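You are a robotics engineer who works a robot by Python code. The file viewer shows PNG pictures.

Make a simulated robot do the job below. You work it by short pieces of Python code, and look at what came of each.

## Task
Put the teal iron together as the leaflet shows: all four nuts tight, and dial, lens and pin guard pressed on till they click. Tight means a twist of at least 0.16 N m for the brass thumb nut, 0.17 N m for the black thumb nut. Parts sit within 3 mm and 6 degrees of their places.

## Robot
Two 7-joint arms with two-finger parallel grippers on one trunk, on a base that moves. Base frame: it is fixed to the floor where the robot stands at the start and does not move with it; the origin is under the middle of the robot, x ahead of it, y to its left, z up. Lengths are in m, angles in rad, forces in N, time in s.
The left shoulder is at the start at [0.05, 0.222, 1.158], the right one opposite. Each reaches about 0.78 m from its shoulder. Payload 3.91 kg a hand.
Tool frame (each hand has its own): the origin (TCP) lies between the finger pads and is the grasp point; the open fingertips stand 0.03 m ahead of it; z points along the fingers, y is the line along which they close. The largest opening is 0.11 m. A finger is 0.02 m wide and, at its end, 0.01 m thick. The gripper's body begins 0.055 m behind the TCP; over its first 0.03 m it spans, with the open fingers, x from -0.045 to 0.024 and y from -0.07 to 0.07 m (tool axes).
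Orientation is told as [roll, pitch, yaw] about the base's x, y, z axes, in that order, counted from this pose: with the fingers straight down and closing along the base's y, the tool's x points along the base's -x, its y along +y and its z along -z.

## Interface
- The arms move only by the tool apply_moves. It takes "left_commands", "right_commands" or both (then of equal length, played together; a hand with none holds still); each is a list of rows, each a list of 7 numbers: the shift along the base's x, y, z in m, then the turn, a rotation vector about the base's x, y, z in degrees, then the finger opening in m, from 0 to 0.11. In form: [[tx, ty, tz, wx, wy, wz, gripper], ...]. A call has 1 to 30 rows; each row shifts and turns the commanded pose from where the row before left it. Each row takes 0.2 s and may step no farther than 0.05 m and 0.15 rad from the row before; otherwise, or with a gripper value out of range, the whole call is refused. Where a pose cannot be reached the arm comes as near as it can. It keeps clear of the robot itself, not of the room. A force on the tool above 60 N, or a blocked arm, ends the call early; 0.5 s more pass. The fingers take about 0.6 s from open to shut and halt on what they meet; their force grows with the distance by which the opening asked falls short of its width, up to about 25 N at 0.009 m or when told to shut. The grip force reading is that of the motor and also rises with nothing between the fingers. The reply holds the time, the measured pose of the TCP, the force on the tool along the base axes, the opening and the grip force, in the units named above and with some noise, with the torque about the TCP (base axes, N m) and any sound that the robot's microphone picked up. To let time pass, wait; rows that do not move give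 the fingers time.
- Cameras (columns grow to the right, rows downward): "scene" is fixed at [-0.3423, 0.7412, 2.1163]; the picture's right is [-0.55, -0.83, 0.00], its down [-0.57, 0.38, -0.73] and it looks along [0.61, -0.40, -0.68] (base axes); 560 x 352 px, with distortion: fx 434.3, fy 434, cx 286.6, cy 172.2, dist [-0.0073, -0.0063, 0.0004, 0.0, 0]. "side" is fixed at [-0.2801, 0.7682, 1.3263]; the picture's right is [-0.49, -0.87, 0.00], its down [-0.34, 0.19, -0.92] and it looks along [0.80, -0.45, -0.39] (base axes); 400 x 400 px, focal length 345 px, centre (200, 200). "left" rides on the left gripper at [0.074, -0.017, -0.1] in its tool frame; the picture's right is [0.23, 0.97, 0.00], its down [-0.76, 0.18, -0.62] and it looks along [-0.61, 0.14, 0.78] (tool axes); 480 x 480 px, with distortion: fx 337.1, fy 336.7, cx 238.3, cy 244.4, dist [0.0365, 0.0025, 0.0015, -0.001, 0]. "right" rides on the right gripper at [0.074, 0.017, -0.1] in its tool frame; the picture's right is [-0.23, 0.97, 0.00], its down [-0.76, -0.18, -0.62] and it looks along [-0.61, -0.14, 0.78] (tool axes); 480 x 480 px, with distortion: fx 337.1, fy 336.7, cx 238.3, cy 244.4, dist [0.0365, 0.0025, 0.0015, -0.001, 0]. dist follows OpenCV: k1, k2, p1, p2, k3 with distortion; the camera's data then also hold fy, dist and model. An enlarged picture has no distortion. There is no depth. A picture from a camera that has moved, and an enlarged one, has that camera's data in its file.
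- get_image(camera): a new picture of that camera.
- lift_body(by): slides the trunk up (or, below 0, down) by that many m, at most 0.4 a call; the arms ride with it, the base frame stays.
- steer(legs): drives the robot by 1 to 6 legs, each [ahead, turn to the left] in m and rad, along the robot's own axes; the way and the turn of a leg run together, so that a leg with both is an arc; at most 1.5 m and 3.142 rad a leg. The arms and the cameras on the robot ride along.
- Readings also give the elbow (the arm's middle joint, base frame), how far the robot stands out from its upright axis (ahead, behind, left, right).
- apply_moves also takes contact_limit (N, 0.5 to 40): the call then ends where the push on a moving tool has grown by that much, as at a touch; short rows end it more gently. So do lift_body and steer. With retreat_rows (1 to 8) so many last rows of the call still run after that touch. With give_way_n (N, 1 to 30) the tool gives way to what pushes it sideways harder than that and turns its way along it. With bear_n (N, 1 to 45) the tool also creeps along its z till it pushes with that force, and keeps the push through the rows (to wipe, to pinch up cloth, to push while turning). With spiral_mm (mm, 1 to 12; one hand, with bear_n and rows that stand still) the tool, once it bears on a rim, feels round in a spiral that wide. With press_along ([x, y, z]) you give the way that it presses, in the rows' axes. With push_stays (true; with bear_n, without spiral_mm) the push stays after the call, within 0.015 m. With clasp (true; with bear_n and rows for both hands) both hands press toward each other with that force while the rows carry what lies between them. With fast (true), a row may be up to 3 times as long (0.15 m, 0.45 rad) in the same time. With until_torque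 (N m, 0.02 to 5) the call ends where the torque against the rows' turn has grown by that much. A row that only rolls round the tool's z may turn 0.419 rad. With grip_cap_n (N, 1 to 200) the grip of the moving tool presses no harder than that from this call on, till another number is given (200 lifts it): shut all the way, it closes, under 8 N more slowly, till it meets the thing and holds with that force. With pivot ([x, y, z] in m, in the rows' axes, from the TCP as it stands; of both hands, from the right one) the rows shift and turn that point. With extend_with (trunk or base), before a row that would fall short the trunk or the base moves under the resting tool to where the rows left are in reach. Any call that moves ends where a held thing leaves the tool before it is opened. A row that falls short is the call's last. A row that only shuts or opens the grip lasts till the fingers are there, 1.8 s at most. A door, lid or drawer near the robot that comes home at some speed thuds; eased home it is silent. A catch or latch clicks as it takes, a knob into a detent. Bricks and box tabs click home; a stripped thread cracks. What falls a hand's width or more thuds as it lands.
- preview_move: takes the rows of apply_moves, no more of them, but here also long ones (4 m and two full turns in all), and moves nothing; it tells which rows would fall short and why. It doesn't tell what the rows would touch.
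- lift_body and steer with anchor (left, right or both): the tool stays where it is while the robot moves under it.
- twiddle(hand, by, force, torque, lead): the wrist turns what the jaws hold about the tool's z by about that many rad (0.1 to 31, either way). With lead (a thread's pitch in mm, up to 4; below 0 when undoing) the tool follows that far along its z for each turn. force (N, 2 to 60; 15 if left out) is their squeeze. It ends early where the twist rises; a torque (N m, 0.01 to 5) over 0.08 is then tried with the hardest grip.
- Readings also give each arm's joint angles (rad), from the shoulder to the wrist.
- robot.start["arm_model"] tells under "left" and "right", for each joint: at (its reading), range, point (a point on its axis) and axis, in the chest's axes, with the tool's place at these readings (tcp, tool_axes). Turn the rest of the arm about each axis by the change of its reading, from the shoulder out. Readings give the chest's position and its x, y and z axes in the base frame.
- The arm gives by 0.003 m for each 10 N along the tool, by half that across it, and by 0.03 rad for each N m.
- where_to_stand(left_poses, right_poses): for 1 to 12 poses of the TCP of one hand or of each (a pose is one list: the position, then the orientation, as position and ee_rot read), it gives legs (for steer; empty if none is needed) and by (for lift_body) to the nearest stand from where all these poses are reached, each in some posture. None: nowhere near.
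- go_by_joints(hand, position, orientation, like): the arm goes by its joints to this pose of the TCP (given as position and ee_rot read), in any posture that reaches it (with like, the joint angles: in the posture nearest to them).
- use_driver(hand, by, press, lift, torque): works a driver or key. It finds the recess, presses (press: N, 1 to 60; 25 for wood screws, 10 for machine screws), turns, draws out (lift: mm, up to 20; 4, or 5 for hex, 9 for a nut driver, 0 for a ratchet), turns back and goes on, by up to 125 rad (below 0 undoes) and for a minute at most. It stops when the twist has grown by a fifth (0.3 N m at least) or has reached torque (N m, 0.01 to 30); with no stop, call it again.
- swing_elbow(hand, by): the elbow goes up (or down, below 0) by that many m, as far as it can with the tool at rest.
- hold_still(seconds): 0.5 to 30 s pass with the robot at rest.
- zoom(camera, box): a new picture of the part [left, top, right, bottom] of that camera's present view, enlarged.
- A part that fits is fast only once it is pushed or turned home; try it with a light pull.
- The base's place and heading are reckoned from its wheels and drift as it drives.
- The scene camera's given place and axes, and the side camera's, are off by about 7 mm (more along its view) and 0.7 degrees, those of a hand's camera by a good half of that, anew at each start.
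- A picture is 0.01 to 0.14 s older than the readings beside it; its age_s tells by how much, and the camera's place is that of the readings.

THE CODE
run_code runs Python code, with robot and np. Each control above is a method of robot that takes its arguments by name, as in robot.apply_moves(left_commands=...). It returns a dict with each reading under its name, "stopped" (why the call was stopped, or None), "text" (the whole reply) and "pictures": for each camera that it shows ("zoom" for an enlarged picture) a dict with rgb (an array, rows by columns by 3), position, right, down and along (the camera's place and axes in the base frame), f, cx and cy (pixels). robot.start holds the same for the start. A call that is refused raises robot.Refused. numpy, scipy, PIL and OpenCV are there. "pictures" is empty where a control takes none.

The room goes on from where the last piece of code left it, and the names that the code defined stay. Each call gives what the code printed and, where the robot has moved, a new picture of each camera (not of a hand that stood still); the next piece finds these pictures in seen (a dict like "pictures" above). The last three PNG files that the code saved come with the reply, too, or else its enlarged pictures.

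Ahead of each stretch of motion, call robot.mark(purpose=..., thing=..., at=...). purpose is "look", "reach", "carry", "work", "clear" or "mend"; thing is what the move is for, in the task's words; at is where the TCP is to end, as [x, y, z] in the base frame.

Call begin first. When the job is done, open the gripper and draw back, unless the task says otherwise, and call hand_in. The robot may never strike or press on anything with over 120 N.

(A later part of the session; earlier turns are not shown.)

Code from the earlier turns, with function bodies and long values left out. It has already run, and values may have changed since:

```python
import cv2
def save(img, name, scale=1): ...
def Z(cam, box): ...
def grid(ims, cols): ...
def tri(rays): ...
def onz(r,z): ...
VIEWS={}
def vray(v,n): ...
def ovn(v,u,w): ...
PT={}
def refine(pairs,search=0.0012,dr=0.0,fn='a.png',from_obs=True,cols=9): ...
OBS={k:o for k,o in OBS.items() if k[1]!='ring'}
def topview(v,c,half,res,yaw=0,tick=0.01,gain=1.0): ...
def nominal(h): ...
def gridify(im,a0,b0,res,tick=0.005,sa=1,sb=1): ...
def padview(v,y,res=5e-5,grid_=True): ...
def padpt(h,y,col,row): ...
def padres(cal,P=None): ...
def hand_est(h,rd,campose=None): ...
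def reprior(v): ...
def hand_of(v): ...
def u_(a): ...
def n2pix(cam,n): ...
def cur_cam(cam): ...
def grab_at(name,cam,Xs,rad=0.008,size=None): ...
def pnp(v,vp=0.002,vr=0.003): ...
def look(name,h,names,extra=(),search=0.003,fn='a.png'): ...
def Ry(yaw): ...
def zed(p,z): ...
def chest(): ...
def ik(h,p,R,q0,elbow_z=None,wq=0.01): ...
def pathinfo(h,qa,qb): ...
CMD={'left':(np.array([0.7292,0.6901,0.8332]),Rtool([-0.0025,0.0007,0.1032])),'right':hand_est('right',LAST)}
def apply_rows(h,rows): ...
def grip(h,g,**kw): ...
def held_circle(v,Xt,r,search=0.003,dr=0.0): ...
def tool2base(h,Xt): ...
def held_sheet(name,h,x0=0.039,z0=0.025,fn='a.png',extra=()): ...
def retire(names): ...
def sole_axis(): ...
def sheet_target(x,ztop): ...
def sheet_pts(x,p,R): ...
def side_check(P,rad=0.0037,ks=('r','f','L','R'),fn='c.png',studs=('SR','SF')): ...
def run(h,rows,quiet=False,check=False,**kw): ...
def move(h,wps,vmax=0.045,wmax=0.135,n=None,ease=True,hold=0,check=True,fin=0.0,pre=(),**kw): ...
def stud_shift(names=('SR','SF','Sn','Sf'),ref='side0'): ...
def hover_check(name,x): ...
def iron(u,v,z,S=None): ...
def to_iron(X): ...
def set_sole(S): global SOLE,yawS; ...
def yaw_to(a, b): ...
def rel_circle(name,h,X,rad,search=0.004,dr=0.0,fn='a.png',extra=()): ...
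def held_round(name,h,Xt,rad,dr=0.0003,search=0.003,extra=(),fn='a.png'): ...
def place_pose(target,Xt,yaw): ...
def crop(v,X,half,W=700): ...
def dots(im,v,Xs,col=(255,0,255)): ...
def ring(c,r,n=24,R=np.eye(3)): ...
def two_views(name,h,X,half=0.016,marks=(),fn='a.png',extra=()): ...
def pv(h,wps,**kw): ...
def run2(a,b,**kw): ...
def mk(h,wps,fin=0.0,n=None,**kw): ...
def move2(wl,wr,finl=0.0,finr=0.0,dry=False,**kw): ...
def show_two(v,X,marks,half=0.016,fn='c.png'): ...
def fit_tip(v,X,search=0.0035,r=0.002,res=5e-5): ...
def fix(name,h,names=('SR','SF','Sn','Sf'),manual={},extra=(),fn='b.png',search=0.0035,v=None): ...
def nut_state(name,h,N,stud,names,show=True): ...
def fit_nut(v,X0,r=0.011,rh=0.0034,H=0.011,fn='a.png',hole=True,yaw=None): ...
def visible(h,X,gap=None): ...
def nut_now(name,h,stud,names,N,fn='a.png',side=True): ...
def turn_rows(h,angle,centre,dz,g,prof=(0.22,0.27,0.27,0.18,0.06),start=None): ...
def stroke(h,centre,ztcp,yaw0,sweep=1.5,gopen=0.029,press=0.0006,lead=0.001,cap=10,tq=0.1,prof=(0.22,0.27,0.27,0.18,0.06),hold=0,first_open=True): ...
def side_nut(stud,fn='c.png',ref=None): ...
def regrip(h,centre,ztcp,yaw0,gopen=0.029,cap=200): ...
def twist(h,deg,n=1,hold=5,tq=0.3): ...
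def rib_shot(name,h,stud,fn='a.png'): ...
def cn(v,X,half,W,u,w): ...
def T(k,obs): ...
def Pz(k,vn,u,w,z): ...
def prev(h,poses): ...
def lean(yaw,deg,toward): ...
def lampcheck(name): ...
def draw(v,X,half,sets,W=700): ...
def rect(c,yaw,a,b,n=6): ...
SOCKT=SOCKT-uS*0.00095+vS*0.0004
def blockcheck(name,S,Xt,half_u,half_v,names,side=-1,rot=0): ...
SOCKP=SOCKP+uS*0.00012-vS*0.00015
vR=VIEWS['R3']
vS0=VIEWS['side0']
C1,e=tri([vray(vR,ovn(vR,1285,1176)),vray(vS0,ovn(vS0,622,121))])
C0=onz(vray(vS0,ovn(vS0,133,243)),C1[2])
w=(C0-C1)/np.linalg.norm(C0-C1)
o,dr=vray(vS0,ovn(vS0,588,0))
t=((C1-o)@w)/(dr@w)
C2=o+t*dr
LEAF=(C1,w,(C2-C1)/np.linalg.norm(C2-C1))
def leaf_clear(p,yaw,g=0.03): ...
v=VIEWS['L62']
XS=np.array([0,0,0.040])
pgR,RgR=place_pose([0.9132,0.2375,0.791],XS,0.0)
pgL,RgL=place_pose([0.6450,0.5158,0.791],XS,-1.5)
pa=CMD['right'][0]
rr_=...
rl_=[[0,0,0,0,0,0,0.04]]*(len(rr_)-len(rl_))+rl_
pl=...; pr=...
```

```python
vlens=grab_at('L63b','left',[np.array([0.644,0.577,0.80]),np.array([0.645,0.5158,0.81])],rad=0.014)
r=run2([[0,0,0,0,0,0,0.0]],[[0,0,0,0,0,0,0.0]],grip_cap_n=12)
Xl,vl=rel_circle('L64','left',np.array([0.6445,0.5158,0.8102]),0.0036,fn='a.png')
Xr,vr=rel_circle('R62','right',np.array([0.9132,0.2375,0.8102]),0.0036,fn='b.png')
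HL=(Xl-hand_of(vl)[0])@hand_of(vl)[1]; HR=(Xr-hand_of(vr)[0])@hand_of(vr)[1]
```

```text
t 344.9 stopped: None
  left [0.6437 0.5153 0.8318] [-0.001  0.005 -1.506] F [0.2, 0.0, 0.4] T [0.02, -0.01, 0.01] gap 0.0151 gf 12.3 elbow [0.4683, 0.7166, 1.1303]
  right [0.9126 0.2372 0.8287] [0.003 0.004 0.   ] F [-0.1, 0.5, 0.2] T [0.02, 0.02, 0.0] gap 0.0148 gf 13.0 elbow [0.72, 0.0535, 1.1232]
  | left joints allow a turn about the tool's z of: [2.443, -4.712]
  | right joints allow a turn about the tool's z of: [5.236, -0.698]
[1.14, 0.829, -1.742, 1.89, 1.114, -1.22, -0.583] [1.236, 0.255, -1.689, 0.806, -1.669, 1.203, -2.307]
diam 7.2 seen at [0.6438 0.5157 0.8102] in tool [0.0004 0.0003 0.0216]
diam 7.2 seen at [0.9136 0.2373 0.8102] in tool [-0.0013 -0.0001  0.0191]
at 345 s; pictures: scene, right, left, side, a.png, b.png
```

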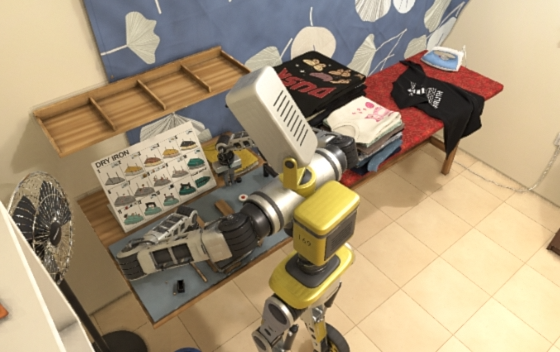

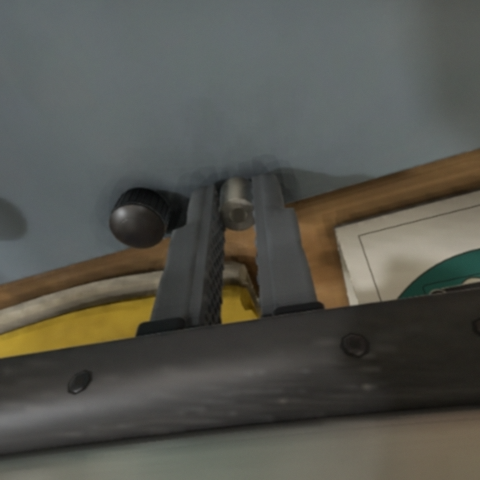

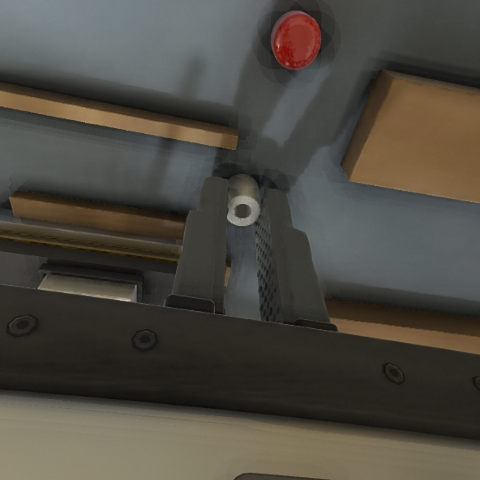

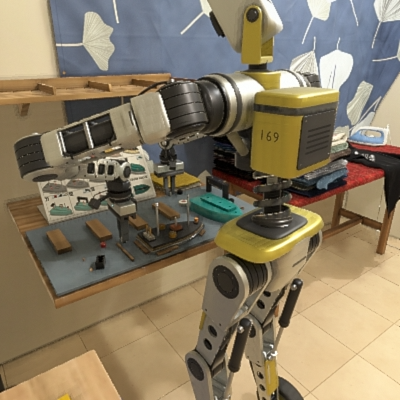

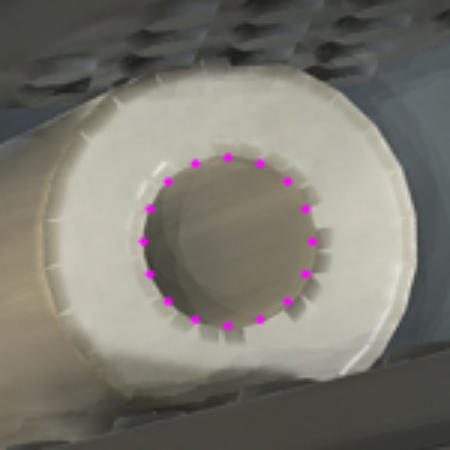

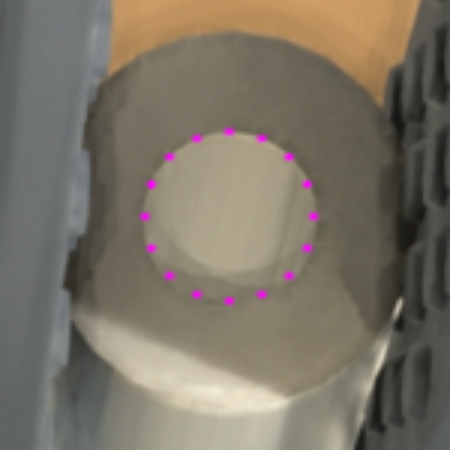

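```python
BL=HL+[0,0,0.0192]; BR=HR+[0,0,0.0192]
pt,Rt=place_pose(PT['SR']+[0,0,0.021],BL,-1.5)
pa=CMD['left'][0]
robot.mark(purpose='carry',thing='spacer',at=pt.tolist())
r=move('left',[(pa+[-0.002,-0.004,0.06],None,0.0),(np.array([0.622,0.478,0.975]),None,0.0),(zed(pt,1.003)+[0.002,0.004,0],Rt,0.0),(pt,Rt,0.0)],fin=0.012)
v=fix('L65','left',names=('SR','Sn','Sf'),extra=[tool2base('left',HL)],fn='b.png')
p,Rh=hand_of(v); B=p+Rh@BL; print('bottom minus tip mm',np.round((B-PT['SR'])*1000,2))
save(draw(v,PT['SR']+[0,0,0.012],0.03,[[p+Rh@(HL+[0.0036*np.cos(t),0.0036*np.sin(t),0]) for t in np.linspace(0,6.28,16)],[p+Rh@(BL+[0.008*np.cos(t),0.008*np.sin(t),0]) for t in np.linspace(0,6.28,24)],ring(PT['SR'],0.002,12)]),'a.png')
```

```text
t 347.2 stopped: None
  left [0.587  0.424  0.9876] [-0.001  0.005 -1.506] F [0.3, -0.3, 0.0] T [-0.02, -0.01, 0.0] gap 0.015 gf 12.2 elbow [0.5096, 0.7002, 1.1791]
  | left joints allow a turn about the tool's z of: [2.793, -3.142]
   err mm [-2.5 -0.5  2.2] mrad [ 3.9 -0.  -6. ] q [1.372, 0.716, -1.574, 2.337, 1.368, -1.581, -0.133]
L65 pnp res mm {'SR': 0.11, 'Sn': 0.16, 'Sf': 0.03} d [-1.1 -0.5  1.   0.1  0.2 -0.6]
 hand [0.5877 0.4236 0.9868] [ 0.0009  0.0029 -1.5054] minus command mm [-2.  -1.   1.9]
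bottom minus tip mm [-1.98 -0.89 22.87]
at 347 s; pictures: scene, left, side, b.png, a.png
```

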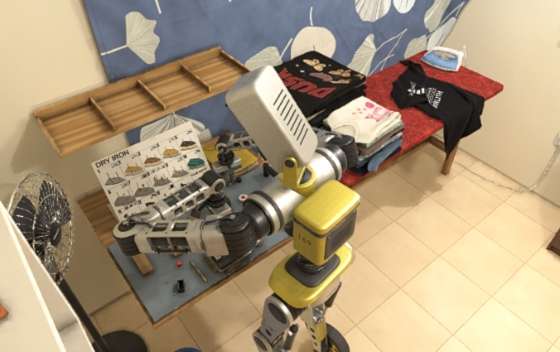

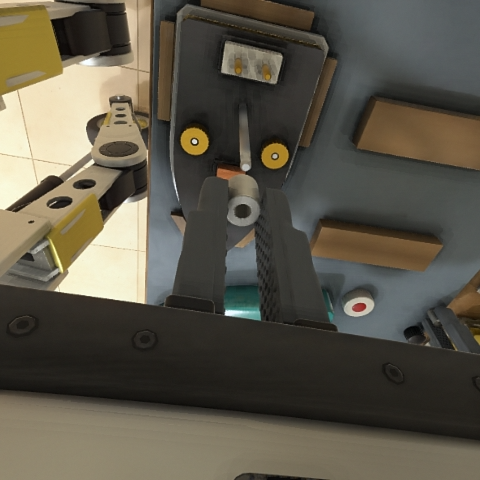

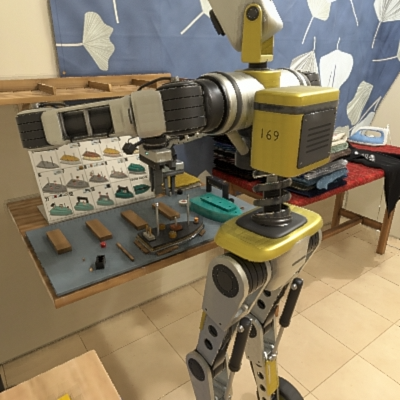

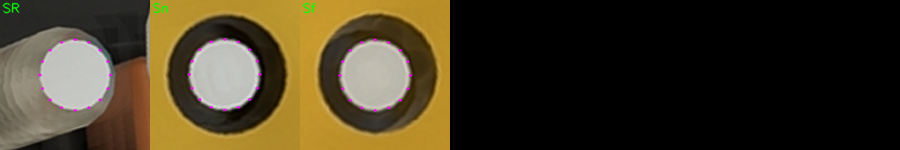

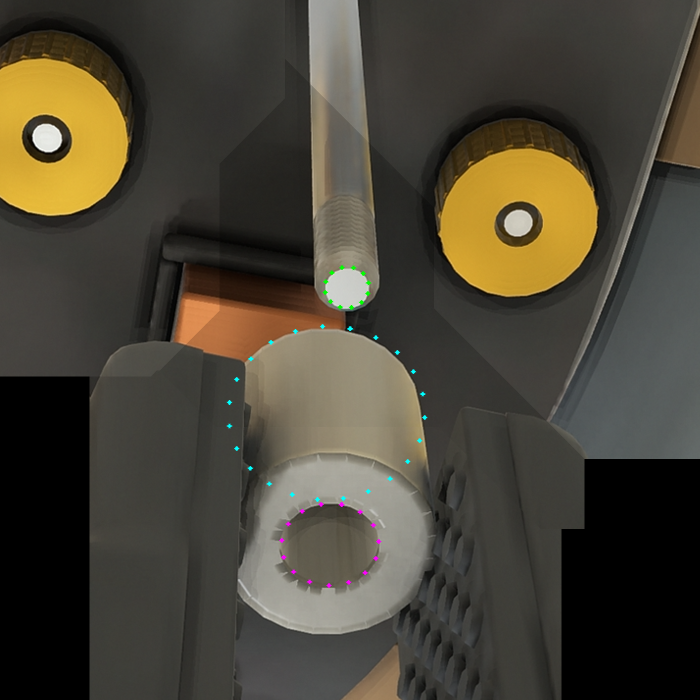

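```python
vp=grab_at('L65p','left',[zed(SOCKP,0.85)],rad=0.03); vp.d=v.d.copy()
r=run('left',[[0.0012,0.0005,-0.005,0,0,0,0.0],[0.0002,0,-0.005,0,0,0,0.0]]+[[0,0,-0.005,0,0,0,0.0]]*6,contact_limit=2.5)
def spcheck(name,h,Ht,tip,names):
    v=fix(name,h,names=names,extra=[tool2base(h,Ht)],fn='b.png')
    p,Rh=hand_of(v); B=p+Rh@(Ht+[0,0,0.0192]); print('bottom minus tip mm',np.round((B-PT[tip])*1000,2))
    save(draw(v,p+Rh@Ht,0.03,[[p+Rh@(Ht+[0.0036*np.cos(t),0.0036*np.sin(t),0]) for t in np.linspace(0,6.28,16)],[p+Rh@(Ht+[0.008*np.cos(t),0.008*np.sin(t),0.0192]) for t in np.linspace(0,6.28,24)],ring(PT[tip],0.002,12)]),'a.png')
    return v
v=spcheck('L66','left',HL,'SR',('Sn','Sf'))
```

```text
t 349.3 stopped: None
  left [0.5885 0.4243 0.9467] [-0.001  0.003 -1.508] F [0.2, -0.3, -0.3] T [0.02, 0.01, -0.01] gap 0.015 gf 12.4 elbow [0.5062, 0.7019, 1.1559]
  | left joints allow a turn about the tool's z of: [2.967, -3.316]
   err mm [-2.2 -0.5  1.4] mrad [ 3.1  0.5 -7.3] q [1.288, 0.712, -1.646, 2.29, 1.237, -1.522, -0.159]
L66 pnp res mm {'Sn': 0.08, 'Sf': 0.08} d [ 0.  -0.   0.9  0.8 -0.1 -0.3]
 hand [0.59   0.4241 0.9468] [-0.0002  0.0034 -1.5062] minus command mm [-1.1 -1.   1.8]
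bottom minus tip mm [  0.26  -0.32 -17.19]
at 349 s; pictures: scene, left, side, b.png, a.png
```

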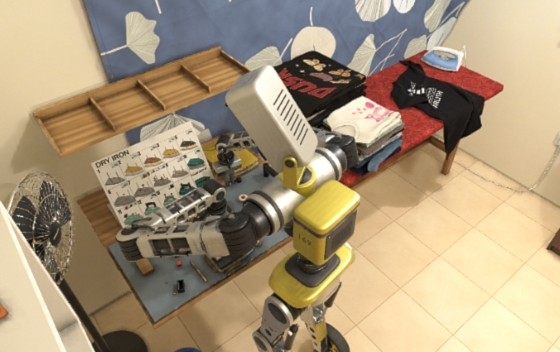

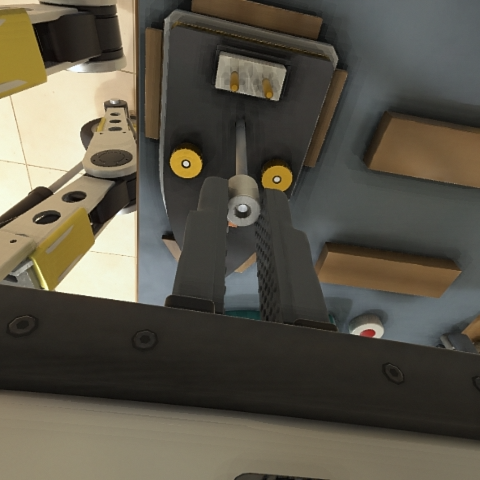

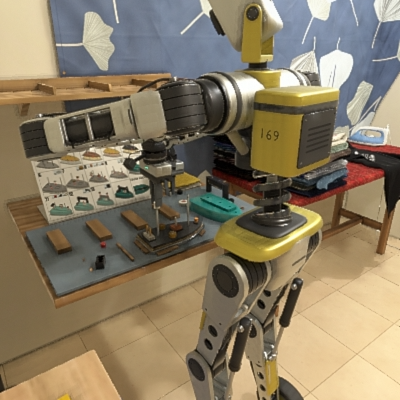

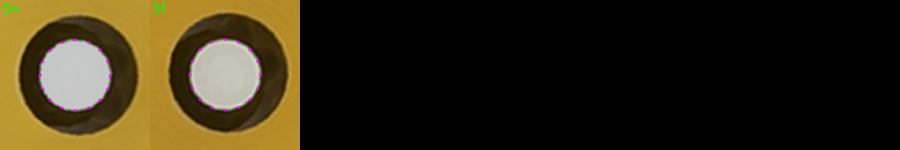

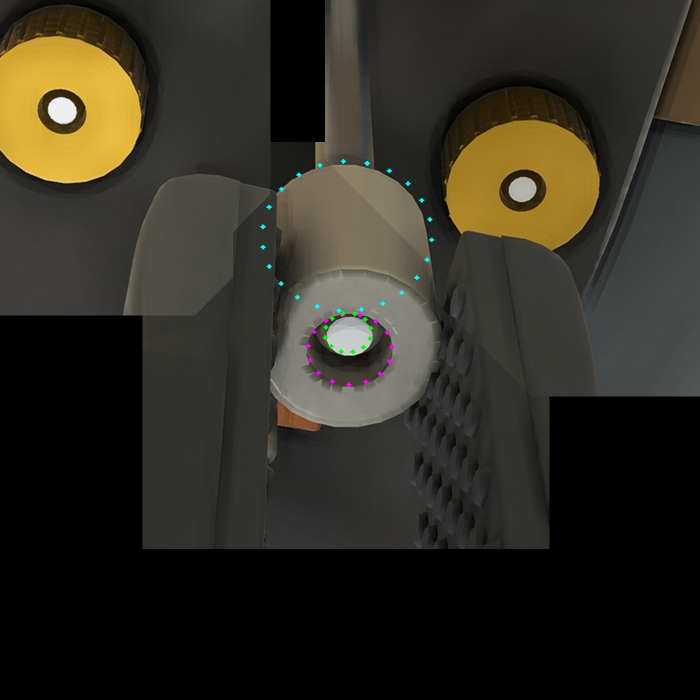

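```python
robot.mark(purpose='carry',thing='spacer',at=(CMD['left'][0]-[0,0,0.073]).tolist())
r=run('left',[[0,0,-0.073/15,0,0,0,0.0]]*15,contact_limit=3)
save(Z('side',[125,180,191,246])['rgb'],'c.png',2.2)
```

```text
t 353.1 stopped: stopped in row 15 (left hand): the force on the tool changed by as much as was asked; the commanded pose now lies on the row's line, as far along as the tool got
  left [0.5889 0.424  0.8769] [ 0.001  0.003 -1.505] F [0.5, -0.7, -0.6] T [0.0, -0.03, 0.01] gap 0.015 gf 11.8 elbow [0.4985, 0.6896, 1.1293]
  | left joints allow a turn about the tool's z of: [3.142, -3.665]
  | stopped in row 15 (left hand): the force on the tool changed by as much as was asked; the commanded pose now lies on the row's line, as far along as the tool got
   err mm [-2.  0.  0.] mrad [ 3.7 -0.8 -4.6] q [1.168, 0.691, -1.765, 2.176, 1.049, -1.398, -0.188]
at 353 s; pictures: scene, left, side, c.png
```

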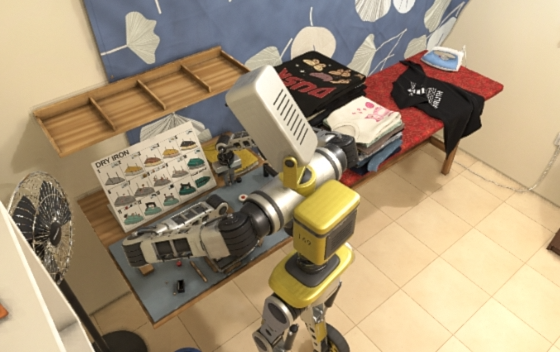

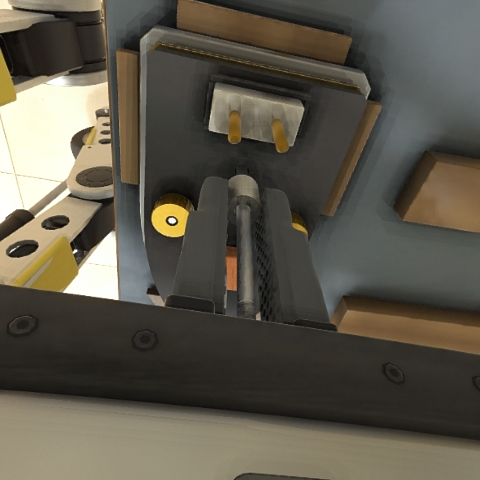

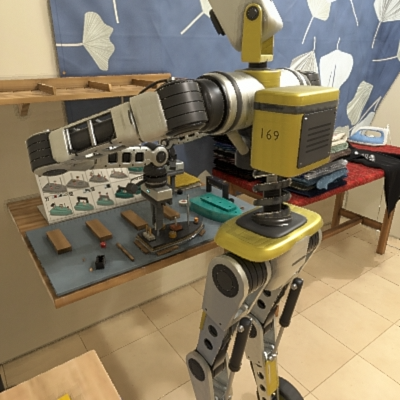

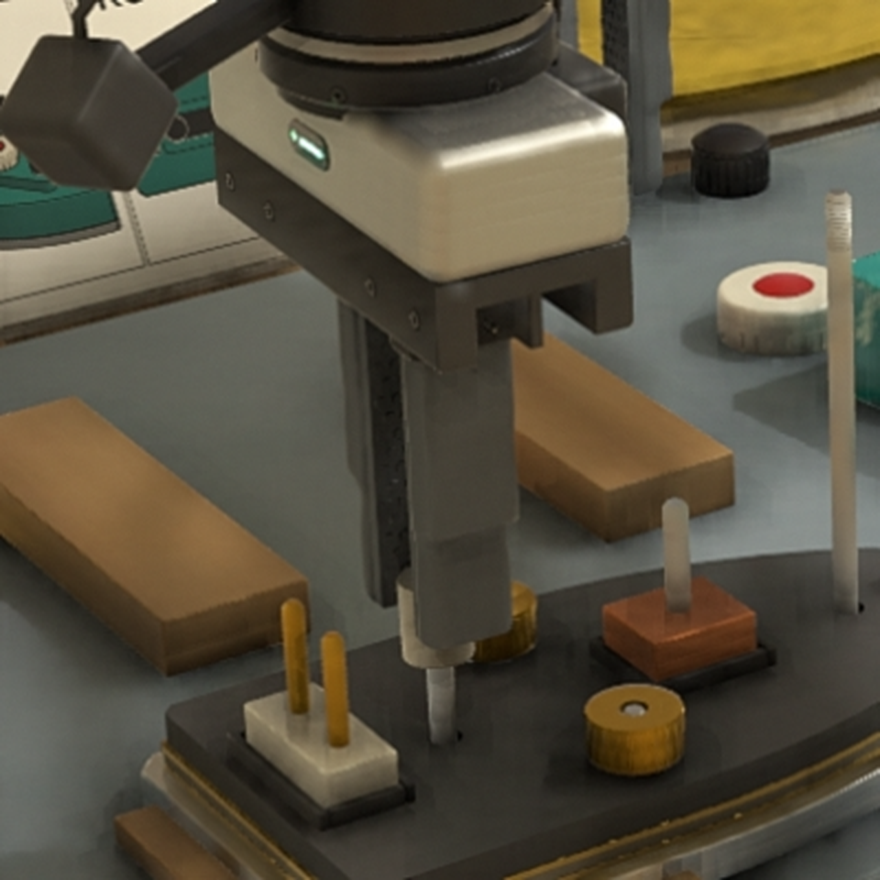

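```python
robot.mark(purpose='clear',thing='spacer',at=CMD['left'][0].tolist())
r=run('left',[[0,0,0.001,0,0,0,0.028]])
XLn=np.array([0.644,0.577,0.798])
vs=grab_at('side3','side',[XLn,PT['cl'],np.array([0.565,0.625,0.80])],rad=0.02)
ims=[crop(vs,XLn,0.018,W=450),crop(VIEWS['L63b'],XLn,0.018,W=450),crop(VIEWS['L62'],XLn,0.018,W=450),crop(vs,PT['cl'],0.018,W=450),crop(VIEWS['R2'],PT['cl'],0.018,W=450),crop(vs,[0.565,0.625,0.80],0.035,W=450)]
save(grid([cv2.resize(i.astype(np.uint8),(450,450)) for i in ims],3),'a.png')
save(Z('side',[125,190,191,256])['rgb'],'c.png',2.2)
```

```text
t 353.6 stopped: None
  left [0.5896 0.4246 0.8789] [ 0.001  0.003 -1.505] F [1.2, 0.7, -0.3] T [-0.02, 0.0, -0.01] gap 0.0277 gf 0.1 elbow [0.4985, 0.6896, 1.1293]
  | left joints allow a turn about the tool's z of: [3.142, -3.665]
   err mm [-2.   0.   0.6] mrad [ 3.3 -0.3 -5.7] q [1.169, 0.691, -1.763, 2.18, 1.052, -1.401, -0.188]
code48:5: RuntimeWarning: divide by zero encountered in scalar divide
  im=overview(v,[c[0]-k,c[1]-k,c[0]+k,c[1]+k],W); return np.clip(im*min(2.2,215/np.percentile(im,99)),0,255)
at 354 s; pictures: scene, left, side, a.png, c.png
```

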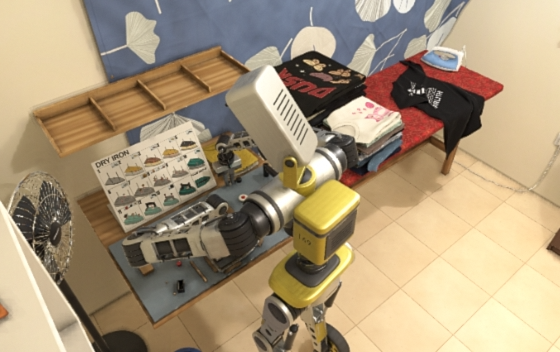

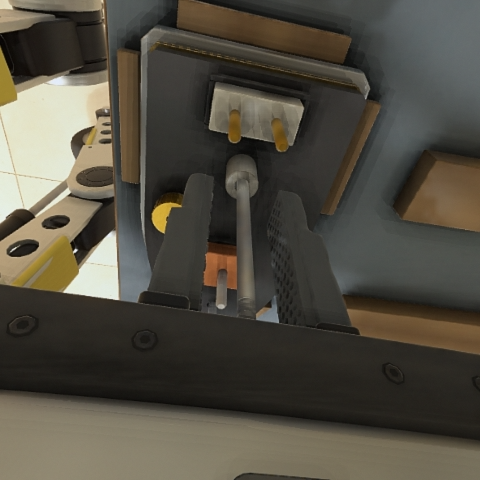

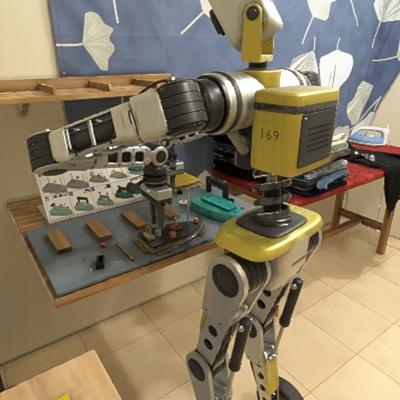

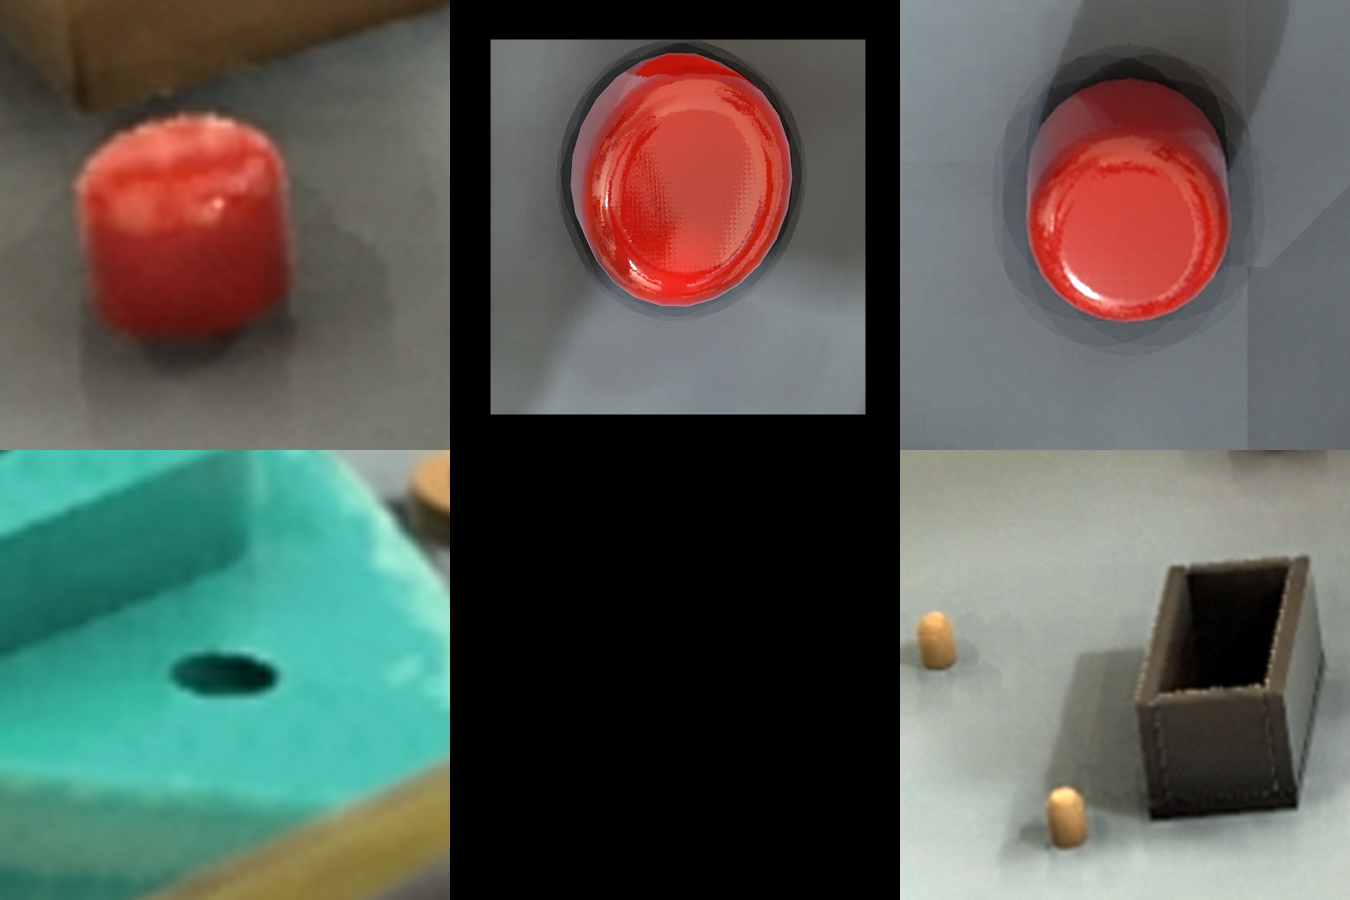

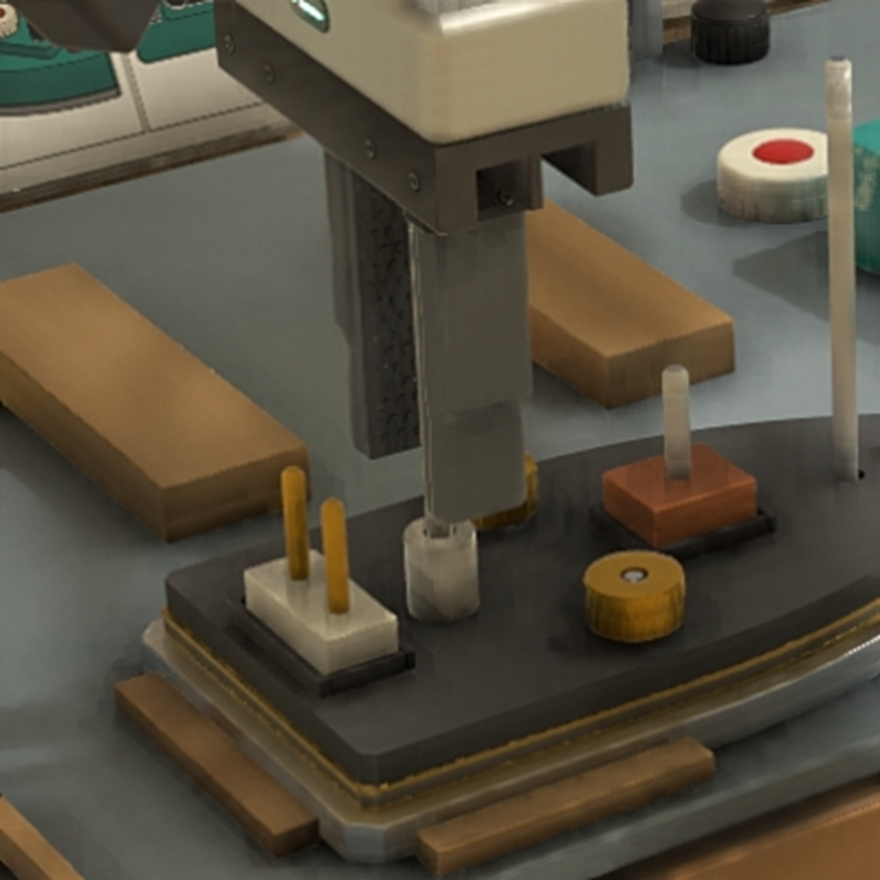

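```python
vA=VIEWS['L63b']; vB=VIEWS['L62']
def ray_c(v,u,w,X=XLn,half=0.018,W=450): return vray(v,cn(v,X,half,W,u,w))
# centre of the flat top
print('top',tri([ray_c(vA,688-450,190),ray_c(vB,1133-900,232),ray_c(vs,181,160)]))
Xt_,_=tri([ray_c(vA,688-450,190),ray_c(vB,1133-900,232),ray_c(vs,181,160)])
c0=Xt_
sets=[ring(zed(c0,0.791),0.008,24),ring(zed(c0,0.794),0.008,24),ring(c0,0.006,24)]
ims=[draw(vv,XLn,0.014,sets,W=600) for vv in (vs,vA,vB)]
save(grid([cv2.resize(i,(600,600)) for i in ims],3),'a.png')
a=Z('side',[97,238,113,254])['rgb']; save(np.clip(a*1.6,0,255),'b.png',1.5)
```

```text
top (array([0.6434, 0.5798, 0.8051]), [np.float64(0.000713171989897627), np.float64(0.0007503525945939569), np.float64(5.4554212053569873e-05)])
at 354 s; pictures: a.png, b.png
```

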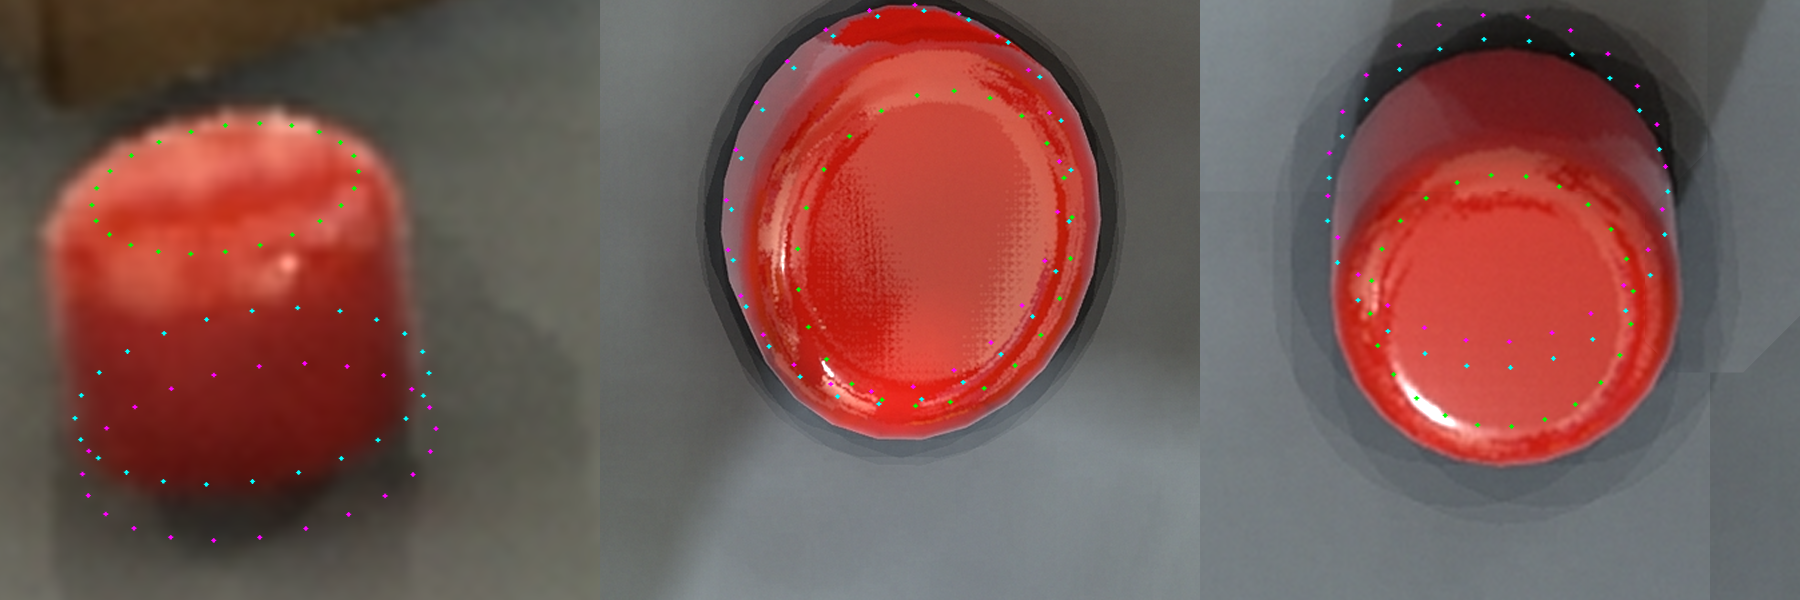

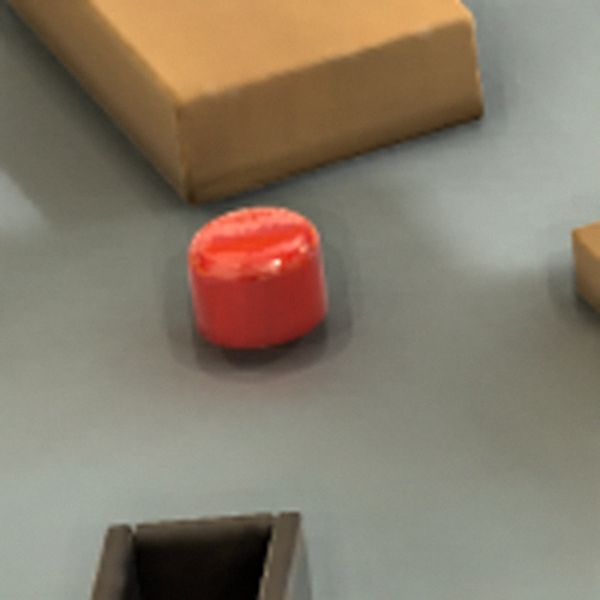

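```python
LENS=np.array([0.6436,0.5795])
pgL,RgL=place_pose([*LENS,0.791],[0.003,0,0.0355],-1.47)
pl=CMD['left'][0]; pr=CMD['right'][0]
rl_=mk('left',[(pl+[0,0.002,0.026],None,0.028),(np.array([0.590,0.468,0.918]),None,0.028),(np.array([0.636,0.562,0.89]),RgL,0.028),(zed(pgL,0.86),RgL,0.028),(pgL,RgL,0.028)],fin=0.016)
pt,Rt=place_pose(PT['SF']+[0,0,0.022],BR,-1.5); pt=pt-[0.001,0,0]
rr_=mk('right',[(pr+[-0.006,0,0.05],None,0.0),(np.array([0.85,0.245,0.94]),Ry(-0.25),0.0),(np.array([0.66,0.303,1.0]),Ry(-1.3),0.0),(pt,Rt,0.0)],fin=0.012)
print(len(rl_),len(rr_))
n=max(len(rl_),len(rr_)); rl_=rl_+[[0,0,0,0,0,0,0.028]]*(n-len(rl_)); rr_=[[0,0,0,0,0,0,0.0]]*(n-len(rr_))+rr_
t=robot.preview_move(left_commands=rl_,right_commands=rr_)['text']; print(t)
a_,b_=pl.copy(),pr.copy()
for a,b in zip(rl_,rr_): a_=a_+a[:3]; b_=b_+b[:3]; print(np.round(a_,3),np.round(b_,3))
assert 'every row is in reach' in t
robot.mark(purpose='carry',thing='spacer',at=pt.tolist())
r=run2(rl_,rr_)
v=spcheck('R63','right',HR,'SF',('SF','Sn','Sf'))
vl=grab_at('L67','left',[np.array([*LENS,0.80])],rad=0.02)
p,Rh=hand_of(vl); print('lens in tool',(np.array([*LENS,0.791])-p)@Rh)
save(draw(vl,[*LENS,0.80],0.02,[ring([*LENS,0.7938],0.0081,24),ring([*LENS,0.8051],0.006,24)]),'c.png')
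```

```text
10 17
every row is in reach
[0.591 0.426 0.898] [0.912 0.238 0.852]
[0.59  0.456 0.917] [0.902 0.238 0.893]
[0.596 0.494 0.916] [0.874 0.241 0.924]
[0.614 0.527 0.908] [0.843 0.246 0.943]
[0.634 0.558 0.893] [0.819 0.252 0.956]
[0.644 0.576 0.862] [0.797 0.258 0.967]
[0.644 0.577 0.843] [0.776 0.264 0.977]
[0.644 0.577 0.834] [0.756 0.272 0.985]
[0.644 0.577 0.829] [0.735 0.279 0.992]
[0.644 0.577 0.827] [0.712 0.287 0.996]
[0.644 0.577 0.827] [0.687 0.295 0.999]
[0.644 0.577 0.827] [0.658 0.304 1.   ]
[0.644 0.577 0.827] [0.621 0.312 0.998]
[0.644 0.577 0.827] [0.601 0.317 0.995]
[0.644 0.577 0.827] [0.601 0.317 0.989]
[0.644 0.577 0.827] [0.601 0.317 0.985]
[0.644 0.577 0.827] [0.601 0.317 0.983]
t 357.4 stopped: None
  left [0.6417 0.5755 0.8267] [-0.003  0.002 -1.473] F [-0.1, 0.5, -0.6] T [0.0, 0.01, 0.01] gap 0.0277 gf 0.0 elbow [0.4369, 0.7336, 1.1462]
  right [0.6    0.3187 0.9817] [ 0.008  0.003 -1.501] F [-0.2, 0.2, -0.2] T [0.02, 0.0, -0.01] gap 0.0148 gf 12.9 elbow [0.7334, 0.0586, 1.181]
  | left joints allow a turn about the tool's z of: [2.269, -3.84]
  | right joints allow a turn about the tool's z of: [2.618, -3.491]
[1.152, 0.951, -1.759, 1.822, 1.173, -1.138, -0.737] [1.424, 0.234, -1.646, 2.098, -1.758, 1.548, 0.48]
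R63 pnp res mm {'SF': 0.01} d [ 0.2 -0.3  0.2  1.5  0.3 -0.2]
 hand [0.6015 0.3185 0.9815] [ 0.008   0.0039 -1.5013] minus command mm [ 0.7  1.6 -1.9]
bottom minus tip mm [ 0.04  1.76 20.09]
lens in tool [0.0034 0.0023 0.0358]
at 357 s; pictures: scene, right, left, side, b.png, a.png, c.png
```

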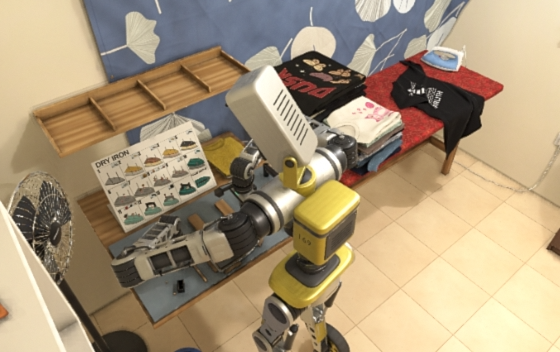

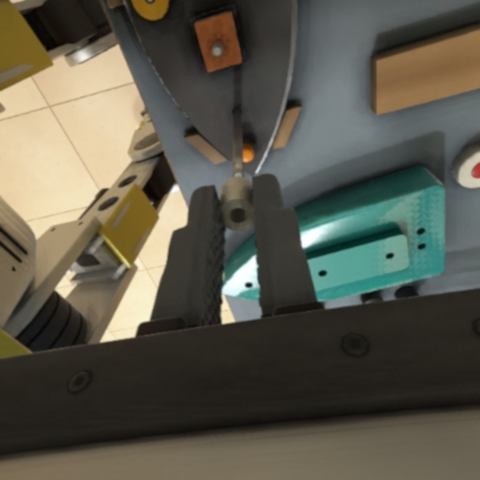

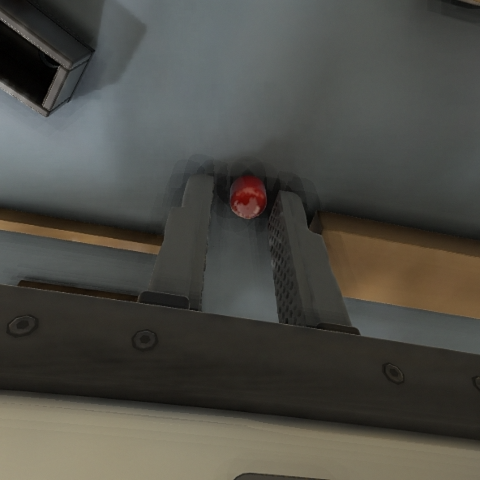

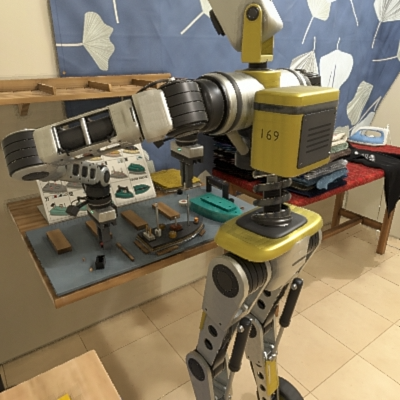

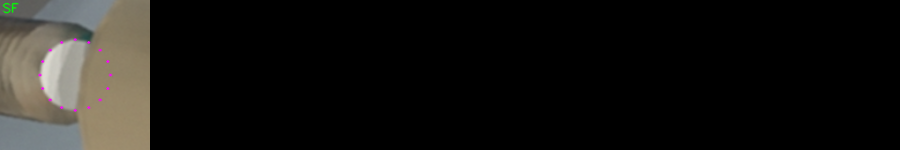

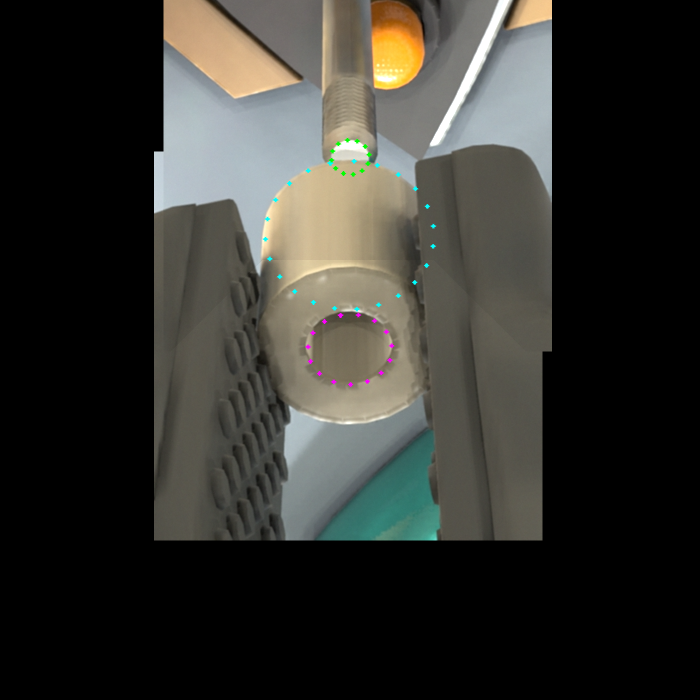

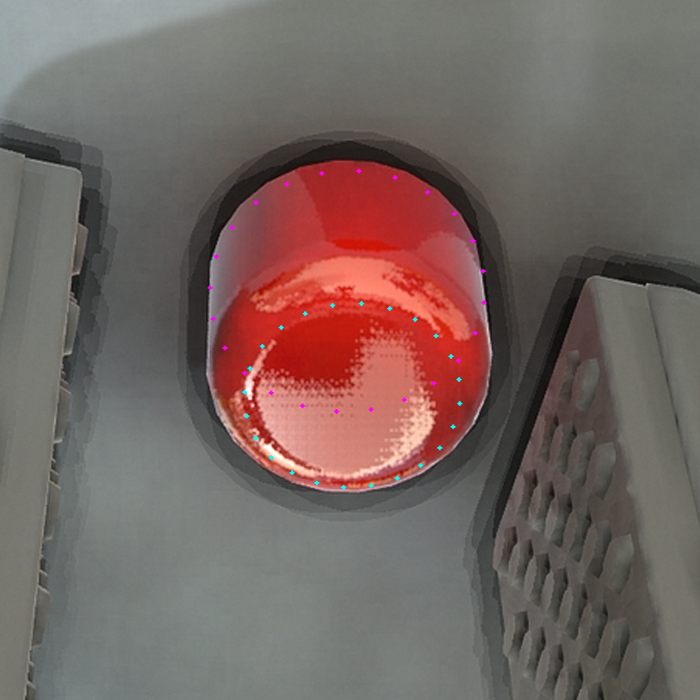

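```python
vc=grab_at('R63c','right',[PT[n] for n in ('cr','cm','cp1','cp2','cl','dial')]+[zed(SOCKT,0.857)],rad=0.012); vc.d=v.d.copy()
r=run('right',[[0,-0.0011,-0.005,0,0,0,0.0],[0,-0.0002,-0.005,0,0,0,0.0]]+[[0,0,-0.005,0,0,0,0.0]]*6,contact_limit=2.5)
v=spcheck('R64','right',HR,'SF',('SF','Sn','Sf'))
```

```text
t 359.2 stopped: stopped in row 6 (right hand): the force on the tool changed by as much as was asked; the commanded pose now lies on the row's line, as far along as the tool got
  right [0.6015 0.3159 0.959 ] [ 0.008  0.003 -1.501] F [1.1, 0.1, 0.0] T [0.0, 0.01, 0.0] gap 0.0148 gf 12.6 elbow [0.7312, 0.0579, 1.1712]
  | right joints allow a turn about the tool's z of: [2.618, -3.491]
  | stopped in row 6 (right hand): the force on the tool changed by as much as was asked; the commanded pose now lies on the row's line, as far along as the tool got
   err mm [0.9 0.6 0. ] mrad [ 3.2 -7.5 -1.7] q [1.388, 0.243, -1.693, 2.086, -1.815, 1.517, 0.469]
R64 pnp res mm {'SF': 0.02} d [ 0.4 -0.3  0.2  2.8  1.  -0.5]
 hand [0.6039 0.3167 0.9594] [ 0.0077  0.0033 -1.5012] minus command mm [3.1 1.1 0.4]
bottom minus tip mm [ 2.43 -0.08 -2.01]
at 359 s; pictures: scene, right, side, b.png, a.png
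```

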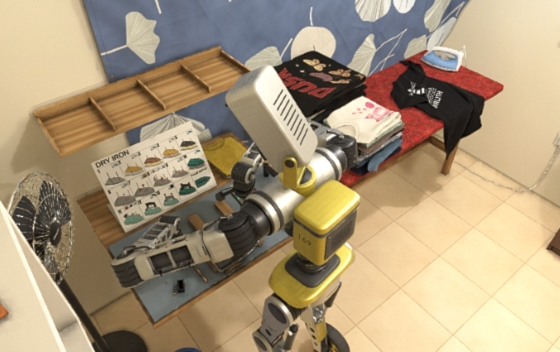

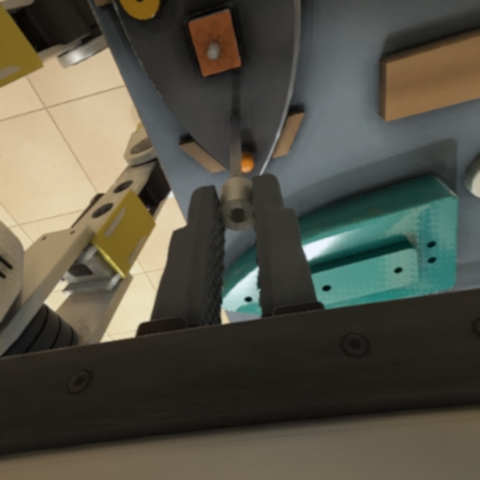

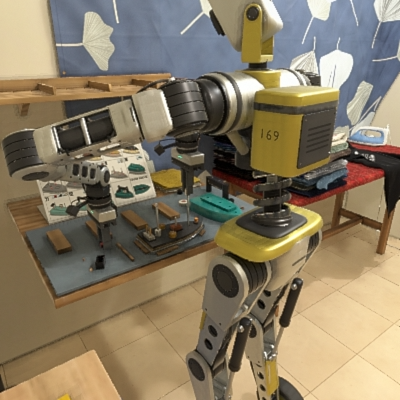

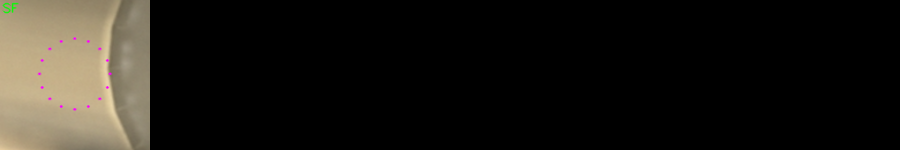

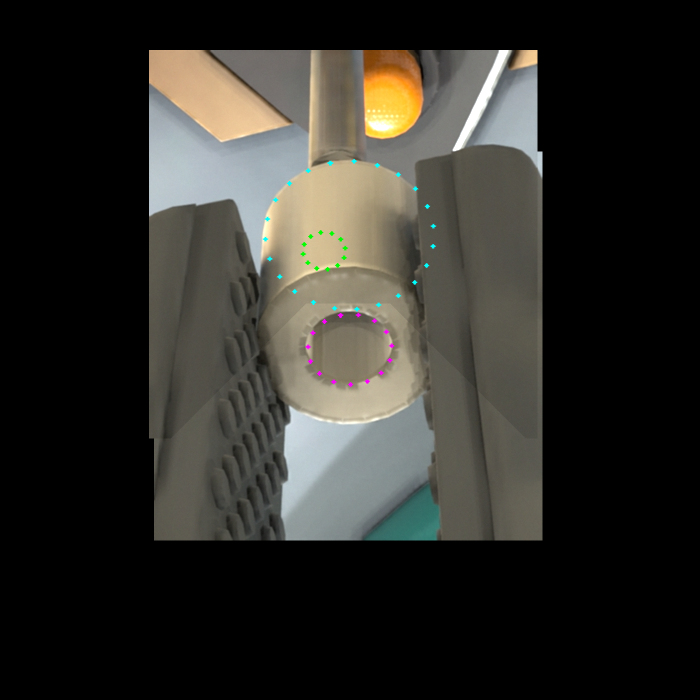

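```python
r=run('right',[[-0.0007,0,-0.0005,0,0,0,0.0],[0,0,-0.003,0,0,0,0.0]]+[[0,0,-0.005,0,0,0,0.0]]*4,contact_limit=3)
v=grab_at('R65','right',[tool2base('right',HR)],rad=0.016); p,Rh=hand_of(v)
save(draw(v,p+Rh@HR,0.025,[[p+Rh@(HR+[0.0036*np.cos(t),0.0036*np.sin(t),0]) for t in np.linspace(0,6.28,16)],ring(PT['SF'],0.002,12)]),'a.png')
```

```text
t 360.9 stopped: None
  right [0.6003 0.3151 0.936 ] [ 0.008  0.003 -1.501] F [0.7, -0.9, 0.2] T [-0.02, -0.01, 0.01] gap 0.0145 gf 12.2 elbow [0.7296, 0.0567, 1.1562]
  | right joints allow a turn about the tool's z of: [2.793, -3.491]
   err mm [-0.1  0.2  0.5] mrad [ 3.7 -6.9 -1.2] q [1.346, 0.239, -1.738, 2.066, -1.876, 1.485, 0.466]
at 361 s; pictures: scene, right, side, a.png
```

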